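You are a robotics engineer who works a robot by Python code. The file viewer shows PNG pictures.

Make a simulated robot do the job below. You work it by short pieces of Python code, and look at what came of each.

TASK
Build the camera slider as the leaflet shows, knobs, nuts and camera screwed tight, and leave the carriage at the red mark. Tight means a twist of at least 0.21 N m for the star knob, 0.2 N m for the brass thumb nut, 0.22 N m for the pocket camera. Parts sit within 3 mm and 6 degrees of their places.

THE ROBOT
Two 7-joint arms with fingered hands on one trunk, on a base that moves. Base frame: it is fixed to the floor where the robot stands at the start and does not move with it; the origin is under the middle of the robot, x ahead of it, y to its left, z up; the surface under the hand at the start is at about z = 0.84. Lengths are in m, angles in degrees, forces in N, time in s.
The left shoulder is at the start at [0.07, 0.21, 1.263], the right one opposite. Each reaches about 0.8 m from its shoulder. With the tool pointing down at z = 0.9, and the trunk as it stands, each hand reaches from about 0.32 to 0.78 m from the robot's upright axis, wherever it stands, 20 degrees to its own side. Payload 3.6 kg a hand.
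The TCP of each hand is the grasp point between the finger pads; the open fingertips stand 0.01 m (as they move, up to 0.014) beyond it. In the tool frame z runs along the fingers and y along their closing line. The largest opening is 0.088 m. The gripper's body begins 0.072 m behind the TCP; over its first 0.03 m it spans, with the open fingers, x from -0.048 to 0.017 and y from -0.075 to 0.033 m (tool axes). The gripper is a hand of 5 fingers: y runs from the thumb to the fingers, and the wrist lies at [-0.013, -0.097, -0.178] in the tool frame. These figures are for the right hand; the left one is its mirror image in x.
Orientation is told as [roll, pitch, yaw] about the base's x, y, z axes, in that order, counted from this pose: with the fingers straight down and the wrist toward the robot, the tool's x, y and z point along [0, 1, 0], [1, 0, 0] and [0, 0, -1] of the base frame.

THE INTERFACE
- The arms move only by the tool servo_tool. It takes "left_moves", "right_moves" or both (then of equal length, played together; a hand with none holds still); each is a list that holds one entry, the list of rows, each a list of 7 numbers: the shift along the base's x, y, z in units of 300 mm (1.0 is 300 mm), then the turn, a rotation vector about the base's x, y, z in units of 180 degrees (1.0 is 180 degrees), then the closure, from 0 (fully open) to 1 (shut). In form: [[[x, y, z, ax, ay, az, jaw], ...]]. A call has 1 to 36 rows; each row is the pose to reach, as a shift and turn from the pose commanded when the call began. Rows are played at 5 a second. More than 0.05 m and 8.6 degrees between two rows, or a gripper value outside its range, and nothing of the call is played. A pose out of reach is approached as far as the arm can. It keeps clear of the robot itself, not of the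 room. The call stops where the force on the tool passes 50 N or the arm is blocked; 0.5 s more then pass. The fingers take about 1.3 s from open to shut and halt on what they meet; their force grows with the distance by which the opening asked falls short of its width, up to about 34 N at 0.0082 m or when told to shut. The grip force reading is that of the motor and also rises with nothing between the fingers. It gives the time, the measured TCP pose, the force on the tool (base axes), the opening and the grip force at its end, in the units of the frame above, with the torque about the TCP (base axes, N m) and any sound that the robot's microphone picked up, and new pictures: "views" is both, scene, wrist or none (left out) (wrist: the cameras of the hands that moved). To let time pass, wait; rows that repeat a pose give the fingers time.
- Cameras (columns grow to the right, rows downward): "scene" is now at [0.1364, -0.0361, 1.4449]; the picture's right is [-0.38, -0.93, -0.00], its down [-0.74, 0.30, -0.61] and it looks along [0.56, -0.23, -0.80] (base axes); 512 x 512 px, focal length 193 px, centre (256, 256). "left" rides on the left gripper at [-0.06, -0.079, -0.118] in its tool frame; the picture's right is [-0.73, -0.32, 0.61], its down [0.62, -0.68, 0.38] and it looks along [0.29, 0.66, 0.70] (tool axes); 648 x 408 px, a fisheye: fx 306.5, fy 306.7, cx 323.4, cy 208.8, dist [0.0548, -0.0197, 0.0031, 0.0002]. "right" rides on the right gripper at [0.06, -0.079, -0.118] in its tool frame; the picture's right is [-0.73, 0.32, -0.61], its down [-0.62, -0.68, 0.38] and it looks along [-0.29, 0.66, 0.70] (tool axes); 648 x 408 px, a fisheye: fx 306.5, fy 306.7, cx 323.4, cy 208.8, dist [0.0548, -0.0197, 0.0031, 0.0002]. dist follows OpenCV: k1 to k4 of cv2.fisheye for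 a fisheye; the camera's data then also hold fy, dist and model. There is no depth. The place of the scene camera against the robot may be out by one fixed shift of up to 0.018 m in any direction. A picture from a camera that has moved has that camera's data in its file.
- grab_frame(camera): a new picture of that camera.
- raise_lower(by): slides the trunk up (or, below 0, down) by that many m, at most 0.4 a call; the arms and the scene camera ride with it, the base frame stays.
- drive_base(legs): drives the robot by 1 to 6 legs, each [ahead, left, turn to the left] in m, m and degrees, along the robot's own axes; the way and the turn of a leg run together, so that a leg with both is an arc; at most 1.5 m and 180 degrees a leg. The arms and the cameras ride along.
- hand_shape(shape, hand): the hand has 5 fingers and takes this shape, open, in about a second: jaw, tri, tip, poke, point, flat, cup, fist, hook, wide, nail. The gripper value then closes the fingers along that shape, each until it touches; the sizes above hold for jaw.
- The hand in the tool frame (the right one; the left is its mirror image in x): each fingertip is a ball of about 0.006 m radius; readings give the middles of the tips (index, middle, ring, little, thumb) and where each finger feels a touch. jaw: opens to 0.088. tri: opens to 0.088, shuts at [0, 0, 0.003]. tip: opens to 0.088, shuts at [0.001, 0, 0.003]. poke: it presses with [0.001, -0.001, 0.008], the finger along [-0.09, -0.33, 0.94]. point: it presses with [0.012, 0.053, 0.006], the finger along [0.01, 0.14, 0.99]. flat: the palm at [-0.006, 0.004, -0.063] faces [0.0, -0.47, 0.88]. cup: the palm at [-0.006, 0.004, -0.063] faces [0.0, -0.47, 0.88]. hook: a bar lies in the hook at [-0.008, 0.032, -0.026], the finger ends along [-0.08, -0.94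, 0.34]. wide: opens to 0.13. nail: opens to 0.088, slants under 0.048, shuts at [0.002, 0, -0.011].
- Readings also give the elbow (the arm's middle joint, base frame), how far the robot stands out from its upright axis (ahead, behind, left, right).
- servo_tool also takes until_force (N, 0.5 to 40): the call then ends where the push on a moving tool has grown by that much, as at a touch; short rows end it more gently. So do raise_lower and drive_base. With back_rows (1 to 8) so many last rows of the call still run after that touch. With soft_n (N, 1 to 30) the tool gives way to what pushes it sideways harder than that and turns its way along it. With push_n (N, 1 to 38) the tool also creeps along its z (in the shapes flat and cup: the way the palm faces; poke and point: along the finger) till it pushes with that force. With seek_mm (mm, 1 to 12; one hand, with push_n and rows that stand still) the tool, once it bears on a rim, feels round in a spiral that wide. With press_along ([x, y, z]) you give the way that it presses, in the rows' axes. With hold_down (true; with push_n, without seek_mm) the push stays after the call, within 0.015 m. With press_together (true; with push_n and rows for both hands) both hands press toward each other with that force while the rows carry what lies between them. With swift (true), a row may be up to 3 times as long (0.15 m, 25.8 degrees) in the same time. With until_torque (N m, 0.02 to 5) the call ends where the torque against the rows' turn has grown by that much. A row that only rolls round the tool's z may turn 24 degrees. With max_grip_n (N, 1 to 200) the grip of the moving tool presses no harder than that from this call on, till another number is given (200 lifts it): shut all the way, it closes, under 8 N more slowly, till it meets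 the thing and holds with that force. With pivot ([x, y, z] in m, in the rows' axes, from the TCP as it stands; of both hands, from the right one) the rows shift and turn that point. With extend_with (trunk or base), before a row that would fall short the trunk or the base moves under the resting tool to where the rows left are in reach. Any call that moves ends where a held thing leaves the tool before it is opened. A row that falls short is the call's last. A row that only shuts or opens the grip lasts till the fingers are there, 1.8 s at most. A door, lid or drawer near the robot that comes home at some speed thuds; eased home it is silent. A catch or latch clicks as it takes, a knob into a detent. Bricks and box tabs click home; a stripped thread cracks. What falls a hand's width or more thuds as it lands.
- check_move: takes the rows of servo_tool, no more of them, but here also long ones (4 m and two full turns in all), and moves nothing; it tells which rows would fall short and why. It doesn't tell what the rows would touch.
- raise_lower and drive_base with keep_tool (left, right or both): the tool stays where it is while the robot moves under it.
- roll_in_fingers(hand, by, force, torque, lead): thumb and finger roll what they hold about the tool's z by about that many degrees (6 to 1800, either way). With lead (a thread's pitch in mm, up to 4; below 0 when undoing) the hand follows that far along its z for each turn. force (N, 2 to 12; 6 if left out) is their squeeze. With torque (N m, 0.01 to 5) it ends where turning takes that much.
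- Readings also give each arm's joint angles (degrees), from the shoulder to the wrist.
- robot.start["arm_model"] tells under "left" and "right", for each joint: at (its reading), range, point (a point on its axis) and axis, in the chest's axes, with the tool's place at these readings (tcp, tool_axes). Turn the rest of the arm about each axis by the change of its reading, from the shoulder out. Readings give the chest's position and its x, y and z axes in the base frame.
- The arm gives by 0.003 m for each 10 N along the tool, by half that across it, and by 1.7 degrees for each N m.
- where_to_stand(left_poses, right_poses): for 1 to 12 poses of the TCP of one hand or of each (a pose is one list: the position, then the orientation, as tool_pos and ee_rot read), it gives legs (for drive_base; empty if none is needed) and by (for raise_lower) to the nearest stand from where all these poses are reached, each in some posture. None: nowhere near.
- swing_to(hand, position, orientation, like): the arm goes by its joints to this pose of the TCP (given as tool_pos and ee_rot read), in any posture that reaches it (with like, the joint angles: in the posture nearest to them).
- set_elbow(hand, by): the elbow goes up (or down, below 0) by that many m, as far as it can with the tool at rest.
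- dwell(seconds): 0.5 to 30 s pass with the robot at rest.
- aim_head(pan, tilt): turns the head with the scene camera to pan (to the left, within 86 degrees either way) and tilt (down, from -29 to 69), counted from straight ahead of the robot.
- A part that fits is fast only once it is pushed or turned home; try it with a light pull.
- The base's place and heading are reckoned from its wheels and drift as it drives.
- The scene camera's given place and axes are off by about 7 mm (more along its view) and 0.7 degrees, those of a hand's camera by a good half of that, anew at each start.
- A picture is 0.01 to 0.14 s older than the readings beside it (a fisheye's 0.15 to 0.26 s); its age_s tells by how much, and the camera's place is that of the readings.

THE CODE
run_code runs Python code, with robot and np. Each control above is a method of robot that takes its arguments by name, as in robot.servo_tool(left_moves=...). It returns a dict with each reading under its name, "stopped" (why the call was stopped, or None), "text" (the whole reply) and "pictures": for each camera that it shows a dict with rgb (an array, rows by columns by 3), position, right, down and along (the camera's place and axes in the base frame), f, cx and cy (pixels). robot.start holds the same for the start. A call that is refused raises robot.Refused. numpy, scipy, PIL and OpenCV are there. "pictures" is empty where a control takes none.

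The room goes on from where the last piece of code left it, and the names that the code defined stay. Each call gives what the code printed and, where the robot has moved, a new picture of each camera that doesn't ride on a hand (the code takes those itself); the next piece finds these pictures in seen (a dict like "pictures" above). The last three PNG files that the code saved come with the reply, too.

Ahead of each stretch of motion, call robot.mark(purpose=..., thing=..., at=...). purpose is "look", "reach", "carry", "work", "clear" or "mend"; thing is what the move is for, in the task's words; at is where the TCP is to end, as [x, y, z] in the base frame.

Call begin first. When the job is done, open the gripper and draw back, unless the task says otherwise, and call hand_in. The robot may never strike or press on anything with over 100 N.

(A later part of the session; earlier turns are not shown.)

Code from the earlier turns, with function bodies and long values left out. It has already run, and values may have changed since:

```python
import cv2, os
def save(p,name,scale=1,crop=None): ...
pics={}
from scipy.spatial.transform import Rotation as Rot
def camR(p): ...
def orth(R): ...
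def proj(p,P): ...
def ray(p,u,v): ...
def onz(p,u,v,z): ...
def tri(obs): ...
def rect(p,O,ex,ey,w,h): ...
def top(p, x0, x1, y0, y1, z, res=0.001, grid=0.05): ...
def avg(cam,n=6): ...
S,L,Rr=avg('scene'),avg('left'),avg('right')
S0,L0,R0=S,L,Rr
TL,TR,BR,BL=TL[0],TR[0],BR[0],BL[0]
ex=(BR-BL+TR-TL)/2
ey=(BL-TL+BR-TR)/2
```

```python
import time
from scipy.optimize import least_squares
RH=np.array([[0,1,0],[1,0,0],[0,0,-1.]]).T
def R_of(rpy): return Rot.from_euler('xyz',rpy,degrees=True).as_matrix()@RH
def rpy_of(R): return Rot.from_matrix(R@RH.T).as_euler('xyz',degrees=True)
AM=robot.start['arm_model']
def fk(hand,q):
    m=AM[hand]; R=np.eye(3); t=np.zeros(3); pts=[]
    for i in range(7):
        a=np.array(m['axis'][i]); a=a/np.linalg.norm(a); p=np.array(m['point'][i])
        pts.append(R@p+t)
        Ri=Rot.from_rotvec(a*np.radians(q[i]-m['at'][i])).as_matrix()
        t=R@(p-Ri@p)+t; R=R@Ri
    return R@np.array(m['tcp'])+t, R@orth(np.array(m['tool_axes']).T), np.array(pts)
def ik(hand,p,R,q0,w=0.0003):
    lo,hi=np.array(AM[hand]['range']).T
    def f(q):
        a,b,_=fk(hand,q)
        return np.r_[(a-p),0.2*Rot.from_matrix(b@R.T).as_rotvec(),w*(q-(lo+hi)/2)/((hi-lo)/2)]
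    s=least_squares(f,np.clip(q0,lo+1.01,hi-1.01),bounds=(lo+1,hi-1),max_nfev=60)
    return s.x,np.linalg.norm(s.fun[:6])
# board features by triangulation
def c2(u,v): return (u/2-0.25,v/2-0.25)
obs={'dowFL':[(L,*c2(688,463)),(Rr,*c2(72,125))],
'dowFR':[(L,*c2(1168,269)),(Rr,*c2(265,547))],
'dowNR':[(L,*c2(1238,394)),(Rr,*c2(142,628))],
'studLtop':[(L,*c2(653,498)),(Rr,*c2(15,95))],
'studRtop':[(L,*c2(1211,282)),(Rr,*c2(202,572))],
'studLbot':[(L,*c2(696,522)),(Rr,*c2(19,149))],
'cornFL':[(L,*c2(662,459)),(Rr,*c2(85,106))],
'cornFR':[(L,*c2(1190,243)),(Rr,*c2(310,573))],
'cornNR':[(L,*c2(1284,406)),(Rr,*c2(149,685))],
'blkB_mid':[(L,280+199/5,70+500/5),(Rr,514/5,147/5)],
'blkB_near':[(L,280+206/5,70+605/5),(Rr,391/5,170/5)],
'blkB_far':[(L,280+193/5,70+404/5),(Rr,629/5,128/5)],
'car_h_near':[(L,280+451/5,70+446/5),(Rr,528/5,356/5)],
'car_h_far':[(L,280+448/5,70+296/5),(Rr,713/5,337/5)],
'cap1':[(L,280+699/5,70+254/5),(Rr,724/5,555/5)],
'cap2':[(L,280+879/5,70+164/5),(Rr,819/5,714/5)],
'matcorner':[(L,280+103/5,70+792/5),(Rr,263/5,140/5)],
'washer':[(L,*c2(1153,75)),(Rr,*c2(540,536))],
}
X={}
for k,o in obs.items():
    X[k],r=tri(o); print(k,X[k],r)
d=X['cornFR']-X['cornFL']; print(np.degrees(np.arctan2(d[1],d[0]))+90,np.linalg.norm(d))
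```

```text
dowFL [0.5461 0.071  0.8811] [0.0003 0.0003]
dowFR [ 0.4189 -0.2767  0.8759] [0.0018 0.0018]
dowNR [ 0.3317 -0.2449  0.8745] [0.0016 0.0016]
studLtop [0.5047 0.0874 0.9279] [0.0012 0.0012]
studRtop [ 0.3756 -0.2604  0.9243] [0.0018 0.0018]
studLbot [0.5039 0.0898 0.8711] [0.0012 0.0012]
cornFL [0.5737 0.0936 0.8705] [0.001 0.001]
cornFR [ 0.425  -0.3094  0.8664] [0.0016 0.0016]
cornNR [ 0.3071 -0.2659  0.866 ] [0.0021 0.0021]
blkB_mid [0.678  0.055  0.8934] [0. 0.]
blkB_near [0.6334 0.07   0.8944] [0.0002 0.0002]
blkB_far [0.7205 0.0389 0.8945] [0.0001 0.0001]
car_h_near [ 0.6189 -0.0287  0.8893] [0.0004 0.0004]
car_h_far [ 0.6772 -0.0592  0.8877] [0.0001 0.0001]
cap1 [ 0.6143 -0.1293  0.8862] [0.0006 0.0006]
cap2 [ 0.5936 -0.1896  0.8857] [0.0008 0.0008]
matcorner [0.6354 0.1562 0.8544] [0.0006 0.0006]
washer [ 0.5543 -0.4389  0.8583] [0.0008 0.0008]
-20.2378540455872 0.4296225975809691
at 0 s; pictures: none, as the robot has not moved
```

```python
TH=-20.24; O=np.array([0.4405,-0.0862,0])
def Tm():
    return Rot.from_euler('z',TH-90,degrees=True).as_matrix()   # columns: u (right), v (away), z
def W(u,v,z): return O+Tm()@np.array([u,v,z])
def U(P): return (np.asarray(P)-O)@Tm()
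for k in X: print(k,U(X[k]))
print('robot',U([0,0,0]))
def RT(yaw,tilt=None):
    R=R_of([0,0,TH+yaw])
    if tilt is not None: R=Rot.from_rotvec(Tm()@np.radians(tilt)).as_matrix()@R
    return R
rng=np.random.default_rng(0)
def best(hand,p,R,base,n=5):
    bu,bv,hd,cz=base
    B=W(bu,bv,0); Rb=Rot.from_euler('z',hd,degrees=True).as_matrix()
    pc=Rb.T@(p-B-[0,0,cz]); Rc=Rb.T@R
    lo,hi=np.array(AM[hand]['range']).T
    out=[]
    for i in range(n):
        q0=np.array(AM['right']['at']) if i==0 else rng.uniform(lo,hi)*0.7
        q,e=ik(hand,pc,Rc,q0)
        mg=np.min(np.minimum(q-lo,hi-q))
        out.append((round(e,3),-mg,q))
    out.sort(key=lambda x:(x[0],x[1]))
    return out[0]
poses={'blkA':(W(-0.275,0.16,0.88),RT(90)),'blkA_t':(W(-0.275,0.16,0.88),RT(90,[25,0,0])),'blkB':(W(-0.215,0.16,0.88),RT(90)),'endL':(W(-0.186,0,0.9),RT(90)),'endR':(W(0.186,0,0.9),RT(90)),
'endRhi':(W(0.186,0,0.97),RT(90)),'car':(W(-0.11,0.17,0.88),RT(0)),'rod':(W(0.49,0.15,0.87),RT(0)),'rodins':(W(0.42,-0.03,0.89),RT(0)),'wash2':(W(0.64,0.21,0.86),RT(0)),'cam':(W(0.62,0.40,0.89),RT(0))}
for base in [(0.074,-0.443,0,1.263),(0.0,-0.39,0,1.2),(0.0,-0.39,0,1.263),(0.07,-0.38,10,1.2),(0.07,-0.38,0,1.2)]:
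    print(base)
    for k,(p,R) in poses.items():
        e,mg,q=best('right',p,R,base,3); print('  ',k,e,round(-mg),q.round())
```

```text
dowFL [-0.184   0.0447  0.8811]
dowFR [0.1862 0.0456 0.8759]
dowNR [ 0.1866 -0.0472  0.8745]
studLtop [-0.185   0.0002  0.9279]
studRtop [ 0.1859 -0.0006  0.9243]
studLbot [-0.187  -0.0014  0.8711]
cornFL [-0.2148  0.0627  0.8705]
cornFR [0.2148 0.0627 0.8664]
cornNR [ 0.2148 -0.063   0.866 ]
blkB_mid [-0.2147  0.174   0.8934]
blkB_near [-0.2133  0.127   0.8944]
blkB_far [-0.2143  0.2194  0.8945]
car_h_near [-0.1157  0.1474  0.8893]
car_h_far [-0.1072  0.2128  0.8877]
cap1 [-0.0197  0.1779  0.8862]
cap2 [0.044  0.1795 0.8857]
matcorner [-0.2949  0.0991  0.8544]
washer [0.2916 0.2288 0.8583]
robot [ 0.0715 -0.4431  0.    ]
(0.074, -0.443, 0, 1.263)
   blkA 0.056 7 [  71.  -16. -112.   11.  -43.   36.  118.]
   blkA_t 0.021 4 [ 66. -19. -87.  11.  87. -25. -55.]
   blkB 0.027 9 [  73.  -12. -131.   11.  -17.   42.  110.]
   endL 0.0 30 [ 58.  13. -78.  79.  64. -51.  -9.]
   endR 0.0 29 [ 41.  78. -72. 115.  97. -38. -48.]
   endRhi 0.0 22 [ 27.  81. -46. 122.  98. -48. -43.]
   car 0.0 8 [ 55.   5. -66.  57.  15. -73.  73.]
   rod 0.0 60 [ 14.  87. -53.  81.  66. -17.  35.]
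   rodins 0.0 18 [ 36. 107. -96. 126. -11. -31. 115.]
   wash2 0.02 9 [ 49.  62. -98.  11. -11.  36. 117.]
   cam 0.122 9 [ 59.  43.  70.  11. -13. -31. -53.]
(0.0, -0.39, 0, 1.2)
   blkA 0.0 23 [ 64.   2. -64.  48.  75. -58. -36.]
   blkA_t 0.0 33 [ 62.  10. -76.  72.  45. -48. -13.]
   blkB 0.0 29 [ 67.  17. -77.  65.  86. -52. -30.]
   endL 0.0 25 [ 63.  30. -82. 109.  61. -56.  10.]
   endR 0.0 16 [ 30. 101. -64. 128. 117. -34. -66.]
   endRhi 0.0 11 [ 40. 108. -61. 133. 123. -43. -62.]
   car 0.0 1 [ 76.  27. -97.  95.  38. -80.  98.]
   rod 0.0 44 [ 43. 103. -86.  86. 111. -12.  -6.]
   rodins 0.0 17 [147.  49. 110. 127. 117.  52.  10.]
   wash2 0.019 9 [ 35.  64.  31.  11.  53. -55. -63.]
   cam 0.106 9 [  57.   59.  -30.   11. -100.   34.  136.]
(0.0, -0.39, 0, 1.263)
   blkA 0.0 21 [ 64.  -2. -73.  34.  88. -49. -47.]
   blkA_t 0.0 31 [ 61.   8. -85.  63.  46. -37. -11.]
   blkB 0.0 35 [  75.   13. -106.   56.  -65.   34.  137.]
   endL 0.0 31 [ 56.  28. -84. 103.  55. -50.   6.]
   endR 0.0 23 [ 19.  94. -62. 121. 113. -28. -69.]
   endRhi 0.0 15 [ 32. 102. -64. 129. 117. -34. -66.]
   car 0.0 3 [ 61.  25. -88.  88.  26. -78.  92.]
   rod 0.0 51 [-11.  96. -47.  78.  26.   4.  85.]
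   rodins 0.0 24 [  47.  117. -115.  120.  -40.  -19.  136.]
   wash2 0.035 9 [ 27.  65. -30.  11. -59.  41. 114.]
   cam 0.12 9 [ 50.  51.  32.  11.  31. -33. -53.]
(0.07, -0.38, 10, 1.2)
   blkA 0.0 31 [ 78.   8. -97.  47. 105. -42. -30.]
   blkA_t 0.0 23 [ 50.   6. -52.  69.  29. -58. -21.]
   blkB 0.0 28 [ 64.  21. -71.  66.  77. -53. -22.]
   endL 0.0 27 [ 66.  30. -85. 107.  56. -54.  21.]
   endR 0.0 6 [ 30. 107. -71. 138. 102. -21. -47.]
   endRhi 0.001 1 [ 40. 116. -66. 143. 116. -31. -50.]
   car 0.0 1 [  83.   28. -106.   94.   45.  -80.  108.]
   rod 0.0 32 [  48.  115. -100.  102.   41.   -7.   69.]
   rodins 0.0 6 [  47.  137. -119.  138.  -33.  -23.  128.]
   wash2 0.0 46 [ 11.  95. -82.  48.  25.  32.  98.]
   cam 0.061 9 [ 55.  70. -78.  11. -45.  35. 134.]
(0.07, -0.38, 0, 1.2)
   blkA 0.006 4 [ 73. -19. -74.  11.  95. -51. -52.]
   blkA_t 0.0 19 [ 71.  -4. -89.  52.  55. -39. -11.]
   blkB 0.0 26 [ 68.   3. -75.  48.  84. -53. -33.]
   endL 0.0 34 [  91.   13. -113.   98.   70.  -32.   28.]
   endR 0.0 10 [ 20.  90. -49. 134.  92. -37. -36.]
   endRhi 0.0 5 [ 27.  97. -43. 139. 104. -42. -36.]
   car 0.012 1 [ 25. -22. -13.  84. -35. -80.  33.]
   rod 0.0 42 [ 27. 105. -72. 101.  50. -13.  60.]
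   rodins 0.0 4 [125.  38. 124. 140. 130.  70.   9.]
   wash2 0.0 27 [ -5.  63.  26.  49.  77. -54. -34.]
   cam 0.066 9 [ 59.  51.  20.  11.  29. -42. -45.]
at 0 s; pictures: none, as the robot has not moved
```

```python
state=robot.start
def pose(hand,s=None):
    s=s or state
    return np.array(s[hand+'_tool_pos']),R_of(s[hand+'_ee_rot'])
CMD={h:pose(h) for h in ['left','right']}
JAW={'left':0.0,'right':0.0}
from scipy.spatial.transform import Slerp
def mkrows(hand,way,step=0.04,astep=7.5,ease=True,n=None):
    """way: list of (pos,R,jaw) ; piecewise-linear, evenly timed rows"""
    p0,R0_=CMD[hand]; pts=[(p0,R0_,JAW[hand])]
    for w in way:
        pp,RR,jj=pts[-1]
        pts.append((np.array(w[0],float) if w[0] is not None else pp, w[1] if len(w)>1 and w[1] is not None else RR, w[2] if len(w)>2 and w[2] is not None else jj))
    rows=[]
    for i,(a,b) in enumerate(zip(pts[:-1],pts[1:])):
        st=way[i][3] if len(way[i])>3 else step
        dv=Rot.from_matrix(b[1]@a[1].T).as_rotvec()
        m=max(1,int(np.ceil(max(np.linalg.norm(b[0]-a[0])/st,np.degrees(np.linalg.norm(dv))/astep)-1e-6)))
        if n is not None and len(way)==1: m=max(m,n)
        for k in range(1,m+1):
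            t=k/m; p=a[0]+(b[0]-a[0])*t; R=Rot.from_rotvec(dv*t).as_matrix()@a[1]
            rows.append(list((p-p0)/0.3)+list(Rot.from_matrix(R@R0_.T).as_rotvec()/np.pi)+[float(np.clip(a[2]+(b[2]-a[2])*t,0,1))])
    return [[float(x) for x in r] for r in rows],pts[-1]
def chk(hand,way,**k):
    rows,_=mkrows(hand,way,**k)
    r=robot.check_move(**{hand+'_moves':[rows]}); print(len(rows),r['text']); return r
r=chk('left',[(W(-0.215,0.17,0.98),RT(90)),(W(-0.215,0.17,0.88),)])
print(r.keys())
r=chk('left',[(W(-0.275,0.17,0.98),RT(90)),(W(-0.275,0.17,0.88),),(W(-0.275,0.17,0.98),),(W(-0.186,0,0.98),),(W(-0.186,0,0.89),)])
r=chk('left',[(W(-0.215,0.17,0.98),RT(90)),(W(0.186,0,0.98),),(W(0.186,0,0.89),)])
r=chk('right',[(W(-0.215,0.17,0.98),RT(90)),(W(-0.215,0.17,0.88),)])
base=(0.0715,-0.4431,0,1.263)
for k,(p,R) in {'A':(W(-0.275,0.17,0.88),RT(90)),'B':(W(-0.215,0.17,0.88),RT(90)),'endL':(W(-0.186,0,0.9),RT(90)),'endR':(W(0.186,0,0.9),RT(90)),'endR-':(W(0.186,0,0.9),RT(-90)),'endL-':(W(-0.186,0,0.9),RT(-90)),'B-':(W(-0.215,0.17,0.88),RT(-90))}.items():
    e,mg,q=best('left',p,R,base,6); pts=fk('left',q)[2]+[0,0,1.263]; print(k,e,round(-mg),q.round(),'elbow',U(pts[3]),'wrist',U(pts[5]))
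print(U(state['left_elbow']))
for uv in [(175,445),(182,405),(190,360)]: print(U(onz(S,*uv,0.0)))
for uv in [(876,815),(868,690)]: print(U(onz(L,*c2(*uv),0.0)))
for uv in [(573,240),(573,500)]: print(U(onz(L,*c2(*uv),0.852)))
for uv in [(0,52),(270,10)]: print(U(onz(Rr,*c2(*uv),0.852)))
```

```text
13 left hand would fall short: row 10, 11, 12, 13 (row 10: joint 6 at its end (1 is at the shoulder); short by 0.015 m and 3.0 degrees; no clear posture reaches the last pose from here; it does with the base 0.1 m ahead and 0.0 to the left; with extend_with the robot looks for a place from which the rows are in reach)
left fingertips at the last pose, as now bent (base frame): [[0.696, 0.101, 0.879], [0.684, 0.107, 0.878], [0.67, 0.112, 0.881], [0.657, 0.114, 0.897], [0.657, 0.01, 0.88]]
dict_keys(['stopped', 'text', 'left hand would fall short', 'left fingertips at the last pose, as now bent (base frame)', 'pictures'])
24 left hand would fall short: row 10, 11, 12, 13, 14, 15, 16 (row 10: joint 6 at its end (1 is at the shoulder); short by 0.015 m and 3.0 degrees; another posture of the arm reaches the last pose; with extend_with the robot looks for a place from which the rows are in reach)
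left fingertips at the last pose, as now bent (base frame): [[0.527, 0.133, 0.889], [0.514, 0.139, 0.888], [0.501, 0.143, 0.891], [0.488, 0.146, 0.907], [0.488, 0.042, 0.89]]
24 left hand would fall short: row 10, 11, 12, 13, 14, 15, 16, 17, 18, 19, 20, 21, 22, 23, 24 (row 10: joint 6 at its end (1 is at the shoulder); short by 0.015 m and 3.0 degrees; no clear posture reaches the last pose from here; it does with the base 0.0 m ahead and -0.3 to the left; with extend_with the robot looks for a place from which the rows are in reach)
left fingertips at the last pose, as now bent (base frame): [[0.398, -0.216, 0.889], [0.385, -0.21, 0.888], [0.372, -0.206, 0.891], [0.359, -0.203, 0.907], [0.359, -0.307, 0.89]]
17 right hand would fall short: row 14, 15, 16, 17 (row 14: the arm is stretched; short by 0.016 m and 2.0 degrees; no clear posture reaches the last pose from here; it does with the base 0.1 m ahead and 0.0 to the left; with extend_with the robot looks for a place from which the rows are in reach)
right fingertips at the last pose, as now bent (base frame): [[0.686, 0.105, 0.879], [0.699, 0.101, 0.878], [0.712, 0.096, 0.881], [0.724, 0.09, 0.897], [0.656, 0.01, 0.88]]
A 0.032 9 [  69.  -11.  -86.   11. -141.   71.  -76.] elbow [-0.166  -0.1624  1.1614] wrist [-0.1805  0.1135  1.0649]
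B 0.032 7 [ 69. -16. -93.  11.  45. -74. 109.] elbow [-0.1372 -0.1623  1.1617] wrist [-0.1243  0.1138  1.0656]
endL 0.0 1 [  95.    3. -134.   85.   81.  -80.  154.] elbow [-0.2522 -0.162   1.2695] wrist [-0.0891 -0.0126  1.0779]
endR 0.107 1 [  79.  -22. -112.   71.   76.  -80.  165.] elbow [-0.1122 -0.1533  1.2024] wrist [ 0.1436 -0.0548  1.0999]
endR- 0.0 6 [ 61. -17. -88.  56.  87. -55. -46.] elbow [-0.1279 -0.1779  1.126 ] wrist [0.0891 0.0124 1.0779]
endL- 0.0 22 [  75.   30. -101.   72.  -57.   59.   96.] elbow [-0.3661 -0.2463  1.1862] wrist [-0.2829  0.0126  1.0779]
B- 0.061 9 [ 75. -10. 132.  11.  84.  71.  60.] elbow [-0.2211 -0.1685  1.1676] wrist [-0.2878  0.1016  1.0768]
[-0.2852 -0.2299  1.4302]
[-0.385  -0.4672  0.    ]
[-0.3812 -0.2965  0.    ]
[-0.3749 -0.0589  0.    ]
[-0.3695 -0.3363  0.    ]
[-0.3534 -0.0843  0.    ]
[-0.3437  0.4343  0.852 ]
[-0.3351  0.0683  0.852 ]
[-0.3449 -0.0018  0.852 ]
[-0.3348  0.2931  0.852 ]
at 0 s; pictures: scene
```

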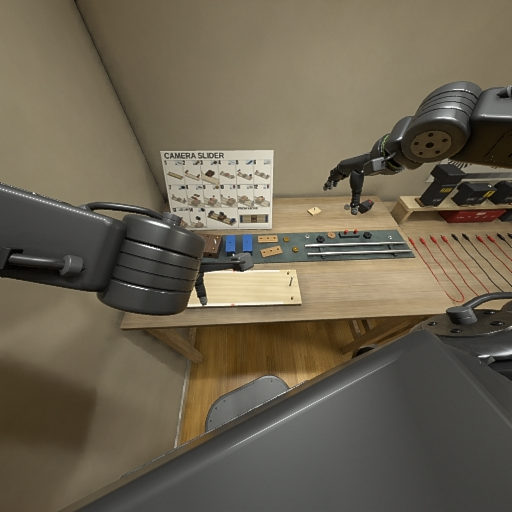

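```python
for uv in [(730,672),(1000,605),(1296,497)]: print('edge',U(onz(L,*c2(*uv),0.852)))
for uv in [(353,74),(469,54),(580,40)]: print('A',U(onz(Rr,uv[0]/5,uv[1]/5,0.894)))
def s8(u,v): return (280+u/8-0.5,185+v/8-0.5)
for k,uv,z in [('washer1',(218,410),0.856),('knob1',(325,428),0.87),('cork',(411,398),0.856),('pin1',(528,370),0.89),('pin2',(605,367),0.89),('knob2',(700,398),0.87),('washer2',(881,418),0.856),('plate',(275,205),0.86),('disc',(537,175),0.856),('cam',(700,150),0.90),('rodF0',(200,486),0.875),('rodF1',(1008,461),0.875),('rodN0',(221,551),0.875),('rodN1',(1053,525),0.875),('nut1',(50,434),0.862),('nut2',(124,514),0.862)]:
    print(k,U(onz(S,*s8(*uv),z)))
# analytic-ish sweep over elbow angle for fast reach tests
def wristc(hand):
    m=AM[hand]; p,R,pts=fk(hand,m['at']); return R.T@(pts[5]-p)
print(wristc('right'),wristc('left'))
for h in ['right']:
    pts=fk(h,AM[h]['at'])[2]; print(np.linalg.norm(pts[3]-pts[1]),np.linalg.norm(pts[5]-pts[3]))
poses={'blkA':[(W(-0.275,0.17,0.88),RT(90,[t,0,0])) for t in (0,15)],'endL':[(W(-0.186,0,0.89),RT(90))],'endR':[(W(0.186,0,0.89),RT(90))],
'endRhi':[(W(0.186,0,0.97),RT(90))],'car':[(W(-0.11,0.18,0.88),RT(-7)),(W(-0.11,0.18,0.88),RT(83))],'mid0':[(W(0,0,0.91),RT(0))],'mid90':[(W(0,0,0.91),RT(90))],'rodins':[(W(0.42,-0.03,0.89),RT(0))],'rodins2':[(W(0.24,-0.03,0.89),RT(0))],'wash2':[(W(0.64,0.21,0.86),RT(y)) for y in (-20,)],'disc':[(W(0.57,0.41,0.86),RT(-15))],'cam':[(W(0.62,0.39,0.89),RT(-15))]}
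t0=time.time()
for b in [(0.05,-0.35,0),(0.10,-0.34,8),(0.15,-0.33,15)]:
    print(b)
    for k,lst in poses.items():
        s=''
        for (p,R) in lst:
            for cz in (1.15,1.26,1.38):
                e,mg,q=best('right',p,R,b+(cz,),3); s+=' %5s'%(('x%.0f'%(e*1000)) if e>0.001 else '%.0f'%-mg)
            s+=' |'
        print('  %8s'%k,s)
print(time.time()-t0)
```

```text
edge [-0.1823 -0.1132  0.852 ]
edge [ 0.0083 -0.1094  0.852 ]
edge [ 0.2022 -0.1101  0.852 ]
A [-0.2723  0.1268  0.894 ]
A [-0.2734  0.173   0.894 ]
A [-0.2734  0.219   0.894 ]
washer1 [0.288  0.2446 0.856 ]
knob1 [0.3339 0.2174 0.87  ]
cork [0.3907 0.2497 0.856 ]
pin1 [0.4353 0.2349 0.89  ]
pin2 [0.4746 0.2356 0.89  ]
knob2 [0.5305 0.2314 0.87  ]
washer2 [0.6303 0.2271 0.856 ]
plate [0.3509 0.4015 0.86  ]
disc [0.5148 0.4282 0.856 ]
cam [0.5788 0.3921 0.9   ]
rodF0 [0.2621 0.1773 0.875 ]
rodF1 [0.661  0.1797 0.875 ]
rodN0 [0.2645 0.1372 0.875 ]
rodN1 [0.6621 0.1392 0.875 ]
nut1 [0.197  0.2254 0.862 ]
nut2 [0.2264 0.1716 0.862 ]
[-0.0126 -0.0969 -0.1778] [ 0.0126 -0.0969 -0.1779]
0.30811395619153636 0.2926432811461763
(0.05, -0.35, 0)
      blkA     20     7   x40 |     2    19   x21 |
      endL     27    36    33 |
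      endR      2    14    34 |
    endRhi     x7     4    20 |
       car     11     1    10 |    26    25    37 |
      mid0      2     1     9 |
     mid90      6    15    34 |
    rodins     x2    12    21 |
   rodins2    x99   x31    18 |
     wash2     46    36   x15 |
      disc    x27   x52  x100 |
       cam    x32   x53   x95 |
(0.1, -0.34, 8)
      blkA     24    13   x41 |     1    22   x23 |
      endL     36    28    36 |
      endR    x23     7    29 |
    endRhi    x34   x13    14 |
       car      9     1     7 |    26    23    42 |
      mid0      4     1     8 |
     mid90      3    13    32 |
    rodins    x28     6    19 |
   rodins2   x128   x43     8 |
     wash2     32    50    37 |
      disc     28   x18   x66 |
       cam     19   x18   x61 |
(0.15, -0.33, 15)
      blkA     26    x3   x46 |    28    21   x30 |
      endL     18    30    31 |
      endR    x42     3    25 |
    endRhi    x55   x32    10 |
       car     11     1     7 |    26    25    47 |
      mid0      1     1     2 |
     mid90      3    13    32 |
    rodins    x52     1    11 |
   rodins2   x127   x44    12 |
     wash2     25    15    22 |
      disc     49    34   x37 |
       cam     50    35   x30 |
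78.12343287467957
at 0 s; pictures: none, as the robot has not moved
```

```python
LOG=[]
def upd(r,show=True,hands=('right',)):
    global state
    state=r; LOG.append({k:v for k,v in r.items() if k not in('pictures',)})
    if show:
        print('t',r['t'],'stopped:',r['stopped'])
        for h in hands:
            p,R=pose(h,r); e=rpy_of(Rot.from_euler('z',-TH,degrees=True).as_matrix()@R)
            print(' ',h,'uvz',U(p),'rot',e.round(1),'F(uvz)',(np.array(r[h+'_ft_force'])@Tm()).round(1),'T',(np.array(r[h+'_ft_torque'])@Tm()).round(2),'w',r[h+'_grip_width'],'gf',r[h+'_finger_force'],'q',r[h+'_joint angles'])
        ex=[k for k in r if k not in KNOWN]
        for k in ex: print('  ',k,':',r[k])
    return r
KNOWN=set(robot.start.keys())
q=np.array(state['left_joint angles']); q2=q.copy(); q2[0]+=30; q2[5]+=4
p1,R1,pts=fk('left',q2); p1=p1+[0.002,-0.001,1.263]
print(p1,rpy_of(R1),U(pts[3]+[0,0,1.263]))
robot.mark(purpose='clear',thing='left arm, out of the way of the work',at=list(p1))
r=upd(robot.swing_to(hand='left',position=list(p1),orientation=list(rpy_of(R1)),like=list(q2)),hands=('left',))
CMD['left']=pose('left')
print(r['text'])
```

```text
[ 0.3709 -0.0151  1.279 ] [ -1.5962 -28.0339  -2.2466] [-0.2475 -0.3433  1.5343]
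t 2.4 stopped: None
  left uvz [-0.0418 -0.0901  1.2784] rot [ -1.8 -27.9  18.1] F(uvz) [ 0.6 -0.4 -0.1] T [ 0.01 -0.02 -0.01] w 0.0877 gf 0.1 q [155.9, 15.5, -105.8, 137.7, 77.1, -76.2, 123.9]
t: 2.4
left_tool_pos: [0.3704, -0.0158, 1.2784]
left_ee_rot: [-1.8, -27.9, -2.1]
left_ft_force: [-0.6, -0.4, -0.1]
left_ft_torque: [-0.02, 0.0, -0.01]
left_grip_width: 0.0877
left_finger_force: 0.1
left_shape: jaw
left_fingertips: [[-0.0046, 0.0487, 0.0019], [0.0087, 0.0501, 0.0025], [0.0232, 0.0502, 0.0001], [0.0367, 0.0481, -0.0159], [0.0002, -0.0496, 0.0016]]
left_joint angles: [155.9, 15.5, -105.8, 137.7, 77.1, -76.2, 123.9]
left_elbow: [0.2008, 0.2681, 1.537]
right_tool_pos: [0.4096, -0.3605, 1.1636]
right_ee_rot: [0.1, 0.1, -0.1]
right_ft_force: [-1.6, 0.5, -0.1]
right_ft_torque: [0.01, 0.01, -0.01]
right_grip_width: 0.0875
right_finger_force: 0.0
right_shape: jaw
right_fingertips: [[0.0053, 0.0491, 0.0023], [-0.0093, 0.0498, 0.0029], [-0.0224, 0.0506, 0.0], [-0.0364, 0.0479, -0.0164], [-0.0002, -0.0503, 0.0018]]
right_joint angles: [25.5, 112.1, -19.8, 130.9, 86.7, -52.0, 40.4]
right_elbow: [0.0485, -0.4984, 1.3715]
trunk travel left (down, up): [-0.798, 0.142]
robot x, y, heading: [-0.0005, -0.0015, -0.0]
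stands out: [0.474, 0.267, 0.336, 0.576]
chest position: [0.0024, -0.002, 1.2619]
chest axes: [[1.0, 0.0, -0.0013], [0.0, 1.0, 0.0013], [0.0013, -0.0013, 1.0]]
head pan, tilt: [-22.2, 52.6]
at 2 s; pictures: scene
```

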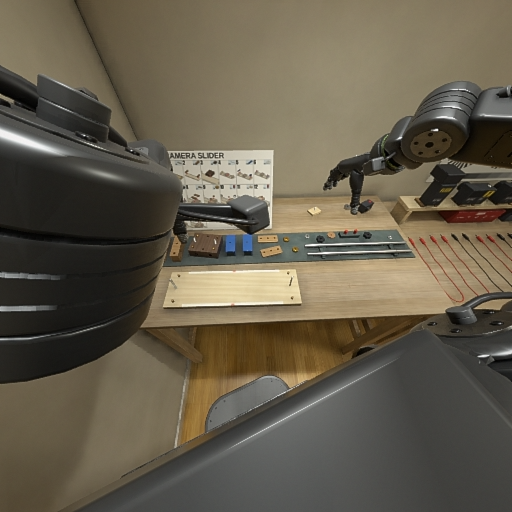

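```python
PICS={}
def snap(name,cam='right',n=4):
    ps=[robot.grab_frame(camera=cam) for i in range(n)]
    p=dict(ps[-1]['pictures'][cam]); p['rgb']=np.mean([q['pictures'][cam]['rgb'].astype(float) for q in ps],0).round().astype(np.uint8)
    p['cam']=cam; p['state']={k:v for k,v in state.items() if k!='pictures'}; p['stand']=STAND
    if cam!='scene':
        tp,tR=pose(cam); p['tp']=tp; p['tR']=tR
    PICS[name]=p; return p
STAND=0
for n,p,c in [('S0',S0,'scene'),('L0',L0,'left'),('R0',R0,'right')]:
    p['cam']=c;p['stand']=0;p['state']={k:v for k,v in robot.start.items() if k!='pictures'}
    if c!='scene': p['tp'],p['tR']=pose(c,robot.start)
    PICS[n]=p
snap('S1','scene');snap('L1','left')
robot.mark(purpose='reach',thing='end blocks (step up to the bench)',at=[0.51,-0.36,1.16])
r=upd(robot.drive_base(legs=[[0.10,0,0]]),hands=('left','right'))
print(r['robot x, y, heading'],r['chest position'])
STAND=1
CMD={h:pose(h) for h in ['left','right']}
snap('S2','scene');snap('L2','left');snap('R2','right')
for n in ['R0','R2','L0','L1','L2']:
    p=PICS[n]; print(n,p['tR'].T@(p['position']-p['tp']),(p['tR'].T@camR(p)).T.ravel())
save(PICS['L2'],'l.png',2);save(PICS['R2'],'r.png',2)
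```

```text
t 4.6 stopped: None
  left uvz [-0.0782  0.0056  1.2786] rot [ -1.5 -27.9  18. ] F(uvz) [-0.  -0.4  0.8] T [-0.02  0.02 -0.03] w 0.0877 gf 0.0 q [155.9, 15.4, -105.8, 137.6, 77.2, -76.2, 123.5]
  right uvz [0.2323 0.1635 1.1639] rot [ 0.1  0.  20. ] F(uvz) [-0.2  0.  -0.5] T [0.   0.02 0.  ] w 0.0875 gf 0.0 q [25.4, 112.1, -19.7, 130.9, 86.7, -52.1, 40.4]
[0.1011, 0.0006, 0.2] [0.1041, -0.0015, 1.2625]
R0 [ 0.0576 -0.0805 -0.1167] [-0.7248  0.3233 -0.6084 -0.6251 -0.6797  0.3834 -0.2897  0.6583  0.6948]
R2 [ 0.0579 -0.0814 -0.117 ] [-0.7255  0.3247 -0.6067 -0.6253 -0.6791  0.3844 -0.2872  0.6582  0.6958]
L0 [-0.0611 -0.0784 -0.1179] [-0.7265 -0.322   0.6071  0.6232 -0.6808  0.3848  0.2894  0.6578  0.6954]
L1 [-0.0595 -0.078  -0.1174] [-0.7267 -0.3205  0.6077  0.6227 -0.6806  0.3857  0.29    0.6587  0.6942]
L2 [-0.0592 -0.0797 -0.1182] [-0.7261 -0.3213  0.6079  0.6228 -0.682   0.3833  0.2914  0.6569  0.6953]
at 5 s; pictures: scene, l.png, r.png
```

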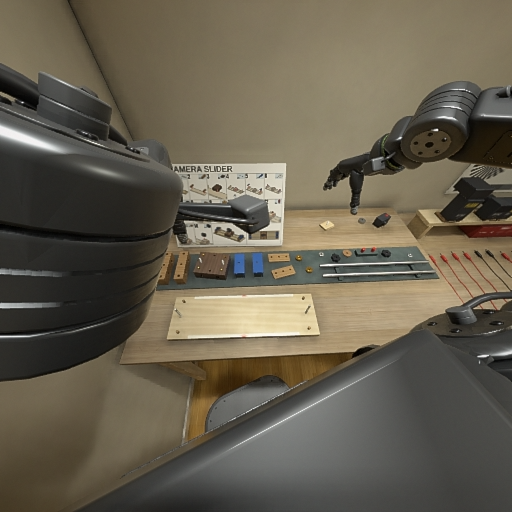

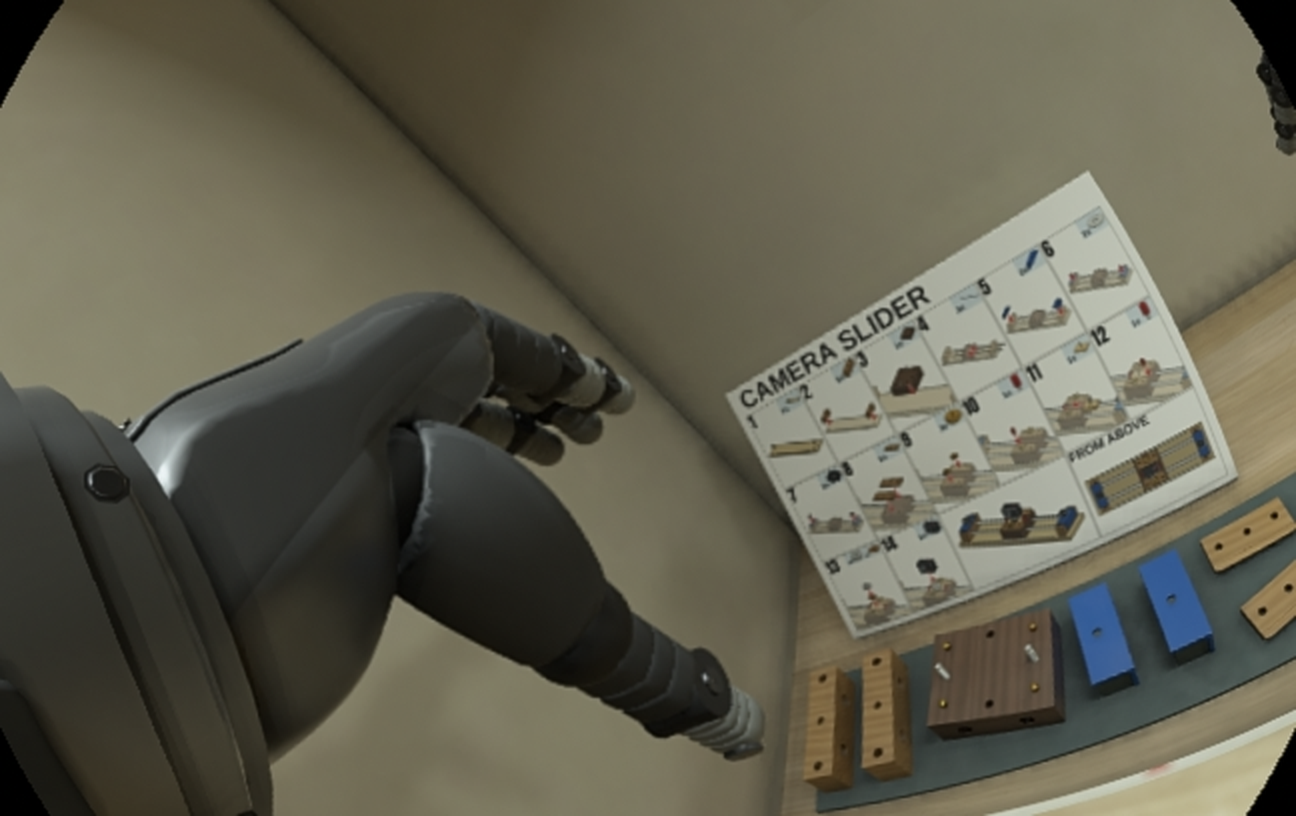

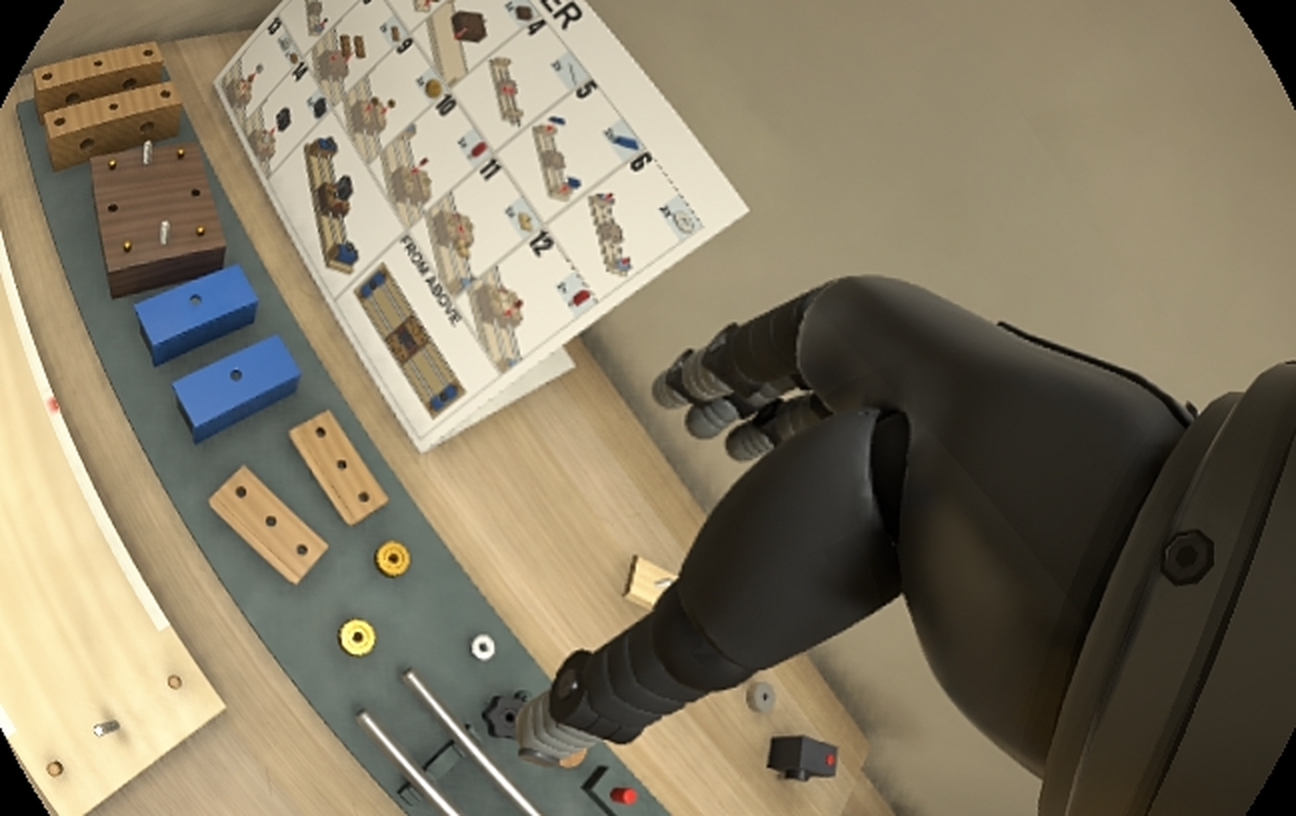

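```python
MT=np.array([0.0585,-0.0805,-0.117]); MR=orth(np.array([[-0.7252,0.324,-0.6075],[-0.6252,-0.6794,0.384],[-0.2885,0.6582,0.6953]]).T)
def vcam(tp,tR):
    p=dict(PICS['R2']); p['position']=tp+tR@MT; Rc=tR@MR; p['right'],p['down'],p['along']=Rc.T; return p
lc=[tri([(L0,233.5,36),(PICS['L2'],*c2(726,393))]),tri([(PICS['R2'],*c2(749,210)),(PICS['L2'],*c2(1088,171))]),tri([(PICS['R2'],*c2(420,452)),(PICS['L2'],*c2(1238,479))]),tri([(PICS['R2'],*c2(213,83)),(PICS['L2'],*c2(856,638))])]
for c in lc: print(U(c[0]),c[1])
LTR,LBR,LBL=lc[1][0],lc[2][0],lc[3][0]; LTL=LBL+LTR-LBR
def show_v(tp,tR,polys,name):
    p=vcam(tp,tR); im=PICS['R2']['rgb'].copy()
    for poly in polys:
        pts=np.concatenate([np.linspace(a,b,20) for a,b in zip(poly,poly[1:]+poly[:1])])
        cv2.polylines(im,[proj(p,pts).astype(np.int32)],True,(255,0,0),1)
    return im
ims=[]
for tp,tR in [(W(0.07,0.25,1.04),RT(20)),(W(0.10,0.25,1.06),RT(20,[15,0,0])),(W(0.05,0.22,1.05),RT(0,[15,0,0])),(W(0.08,0.25,1.05),RT(0,[15,0,0]))]:
    ims.append(show_v(tp,tR,[[LTL,LTR,LBR,LBL]],''))
save(np.vstack([np.hstack(ims[:2]),np.hstack(ims[2:])]),'v.png')
```

```text
[-0.2723  0.4553  1.0999] [0.0004 0.0004]
[0.1497 0.4331 1.1072] [0.0006 0.0006]
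[0.1474 0.2832 0.8484] [0.0012 0.0012]
[-0.2602  0.2846  0.8561] [0.0003 0.0003]
at 5 s; pictures: v.png
```

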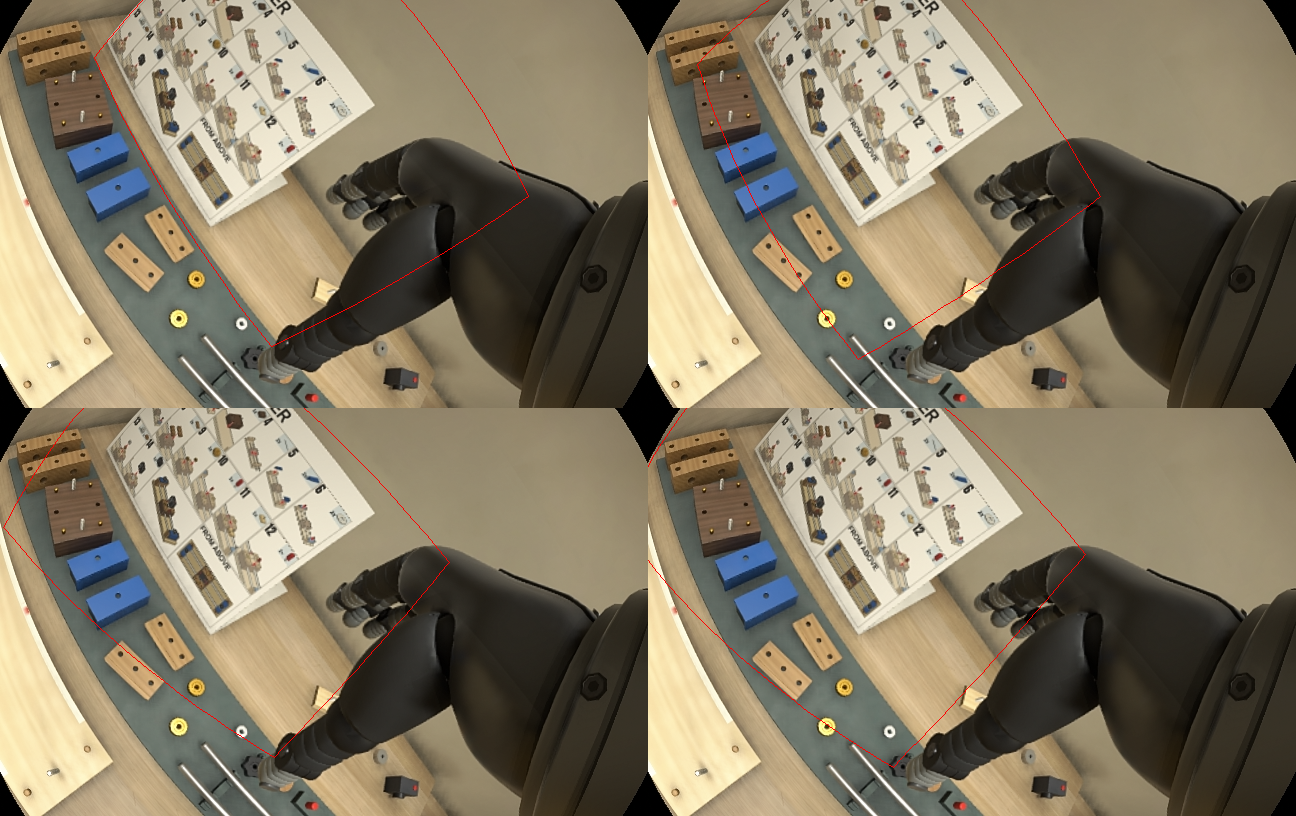

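```python
def go(way,hand='right',step=0.04,astep=7.5,n=None,show=True,**kw):
    rows,last=mkrows(hand,way,step,astep,n=n)
    assert len(rows)<=36,len(rows)
    r=robot.servo_tool(**{hand+'_moves':[rows]},**kw); upd(r,show,hands=(hand,))
    p,R=pose(hand,r)
    if r['stopped'] is None and not any(k in kw for k in('push_n','soft_n')) and np.linalg.norm(p-last[0])<0.006:
        CMD[hand]=(last[0],last[1]); JAW[hand]=last[2]
    else:
        CMD[hand]=(p,R); JAW[hand]=last[2]
        if show: print('  (CMD reset to measured)')
    if show: print('  err mm',((p-last[0])@Tm()*1000).round(1),'deg',(np.degrees(Rot.from_matrix(R@last[1].T).as_rotvec())@Tm()).round(2),'chest z',r['chest position'][2],'elbow',U(r[hand+'_elbow']))
    return r
tgt=(W(0.04,0.25,1.05),RT(20,[15,0,0]))
chk('right',[tgt])
robot.mark(purpose='look',thing='leaflet, on the way to the end block',at=list(tgt[0]))
r=go([tgt])
p=snap('R3',n=6)
save(p,'r.png',2)
def leaf(p,x0,x1,y0,y1,Wd=1400):
    ex=LBR-LBL; ey=LBR-LTR; H=int(Wd*(y1-y0)*np.linalg.norm(ey)/((x1-x0)*np.linalg.norm(ex)))
    return rect(p,LTL+x0*ex+y0*ey,ex*(x1-x0)/Wd,ey*(y1-y0)/H,Wd,H)
save(leaf(p,-0.03,1.03,0.05,1.02),'lf.png')
```

```text
6 every row is in reach
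right fingertips at the last pose, as now bent (base frame): [[0.708, -0.204, 1.06], [0.709, -0.218, 1.06], [0.708, -0.232, 1.064], [0.702, -0.244, 1.081], [0.611, -0.21, 1.037]]
t 7.1 stopped: None
  right uvz [0.0421 0.2496 1.0486] rot [ -5.3 -13.9  20.9] F(uvz) [-0.3 -0.  -0.2] T [ 0.03  0.01 -0.01] w 0.0876 gf 0.0 q [-57.9, 137.2, 37.2, 119.2, 33.0, -52.6, 103.0]
   right joints allow a turn about the tool's z of : [40.0, -120.0]
  err mm [ 2.1 -0.4 -1.4] deg [-0.14 -0.12  0.28] chest z 1.2613 elbow [0.3183 0.0588 1.3644]
at 7 s; pictures: scene, r.png, lf.png
```

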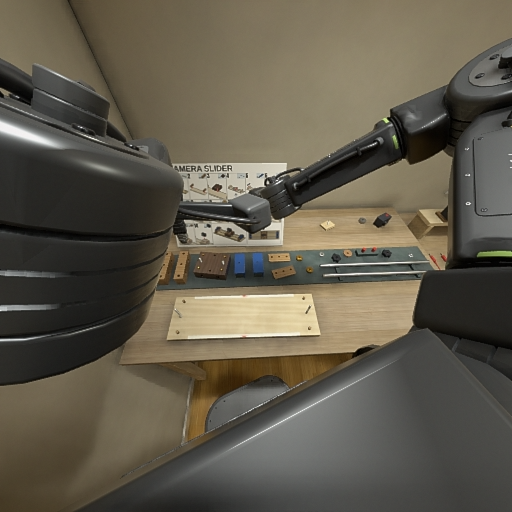

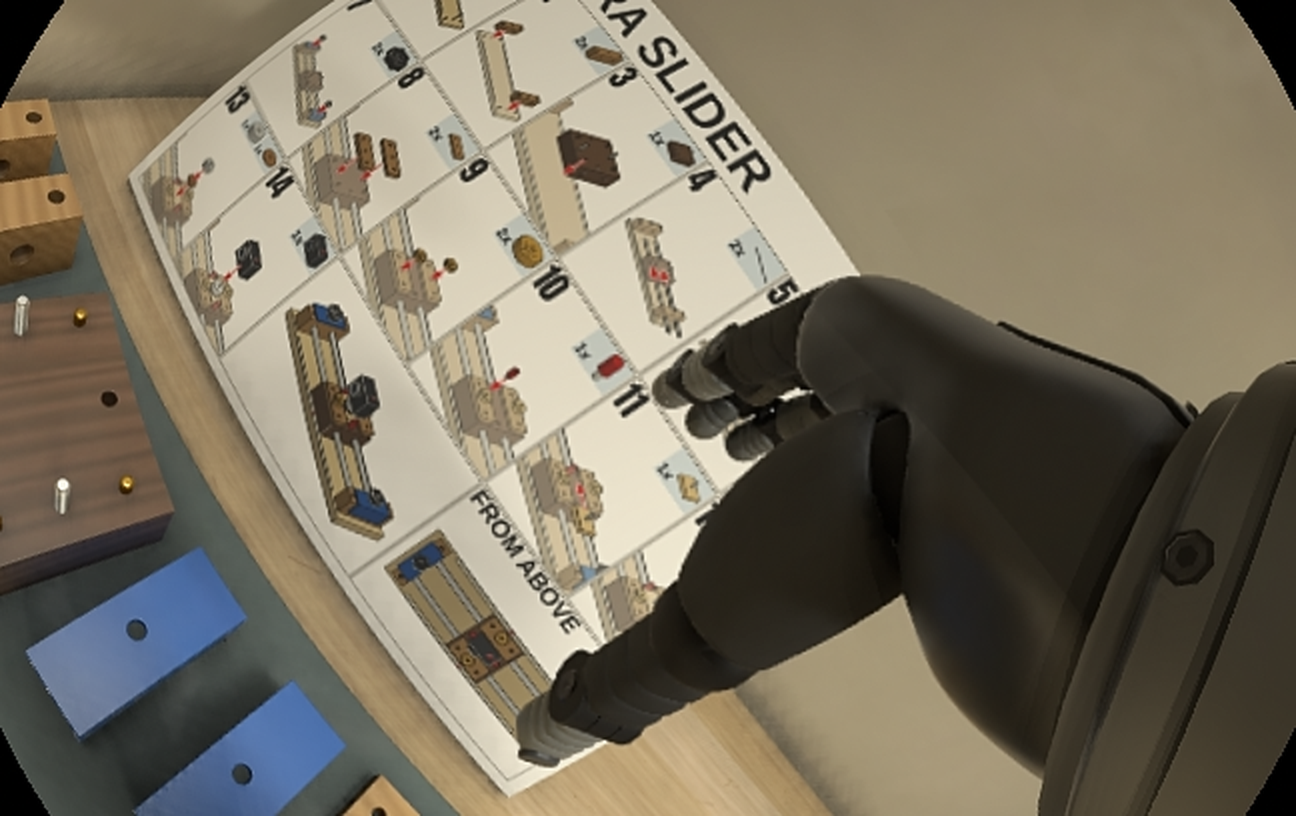

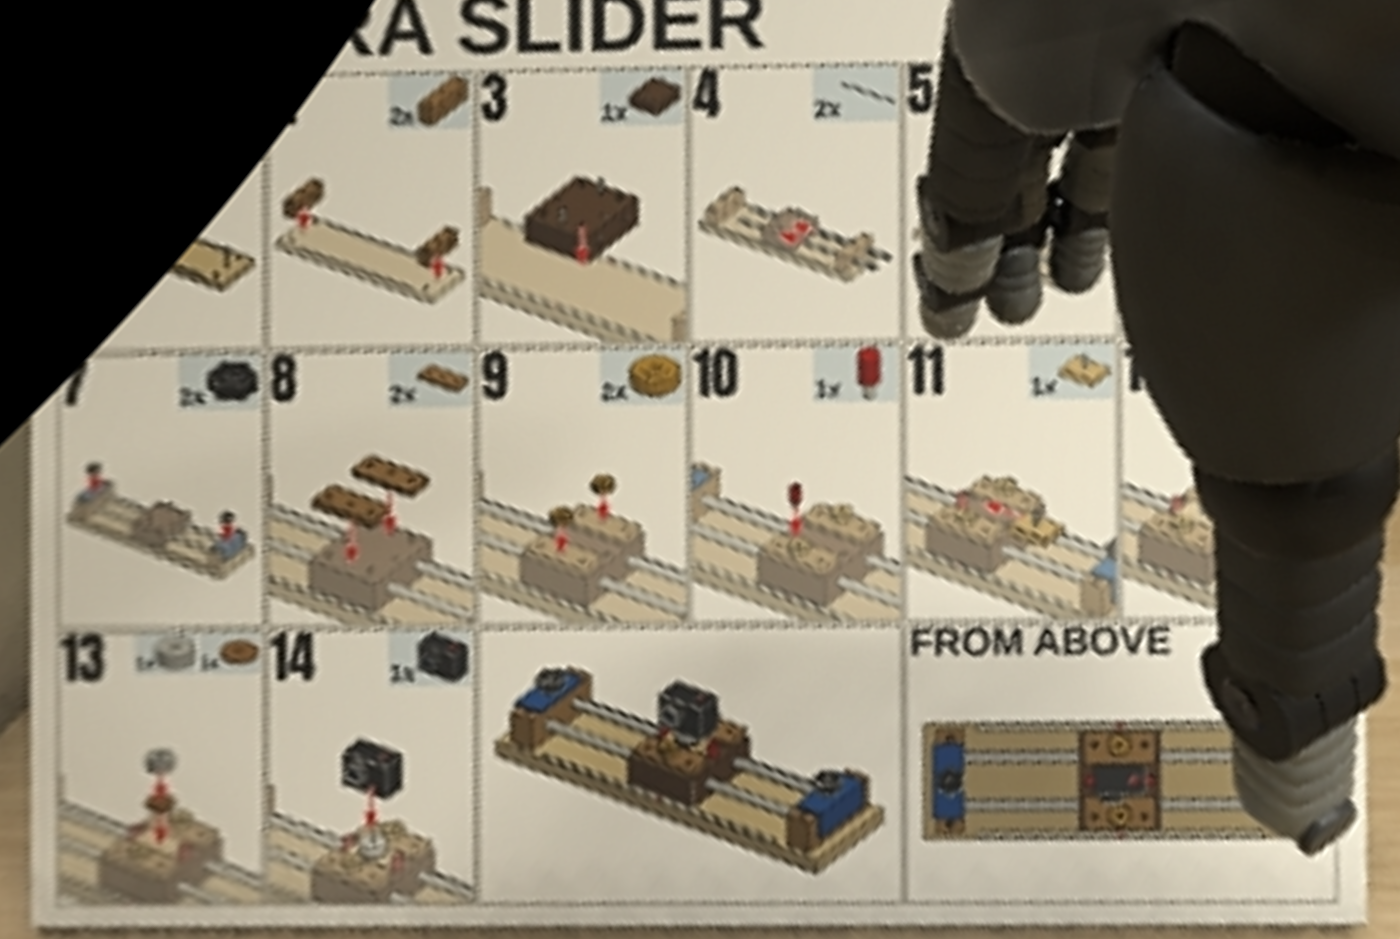

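```python
p=snap('R3',n=16)
save(leaf(p,0.3,1.0,0.66,1.0),'a.png')
save(leaf(p,0.15,0.85,0.38,0.72),'b.png')
save(leaf(p,0.0,0.36,0.68,1.0,1100),'c.png')
```

```text
at 7 s; pictures: a.png, b.png, c.png
```

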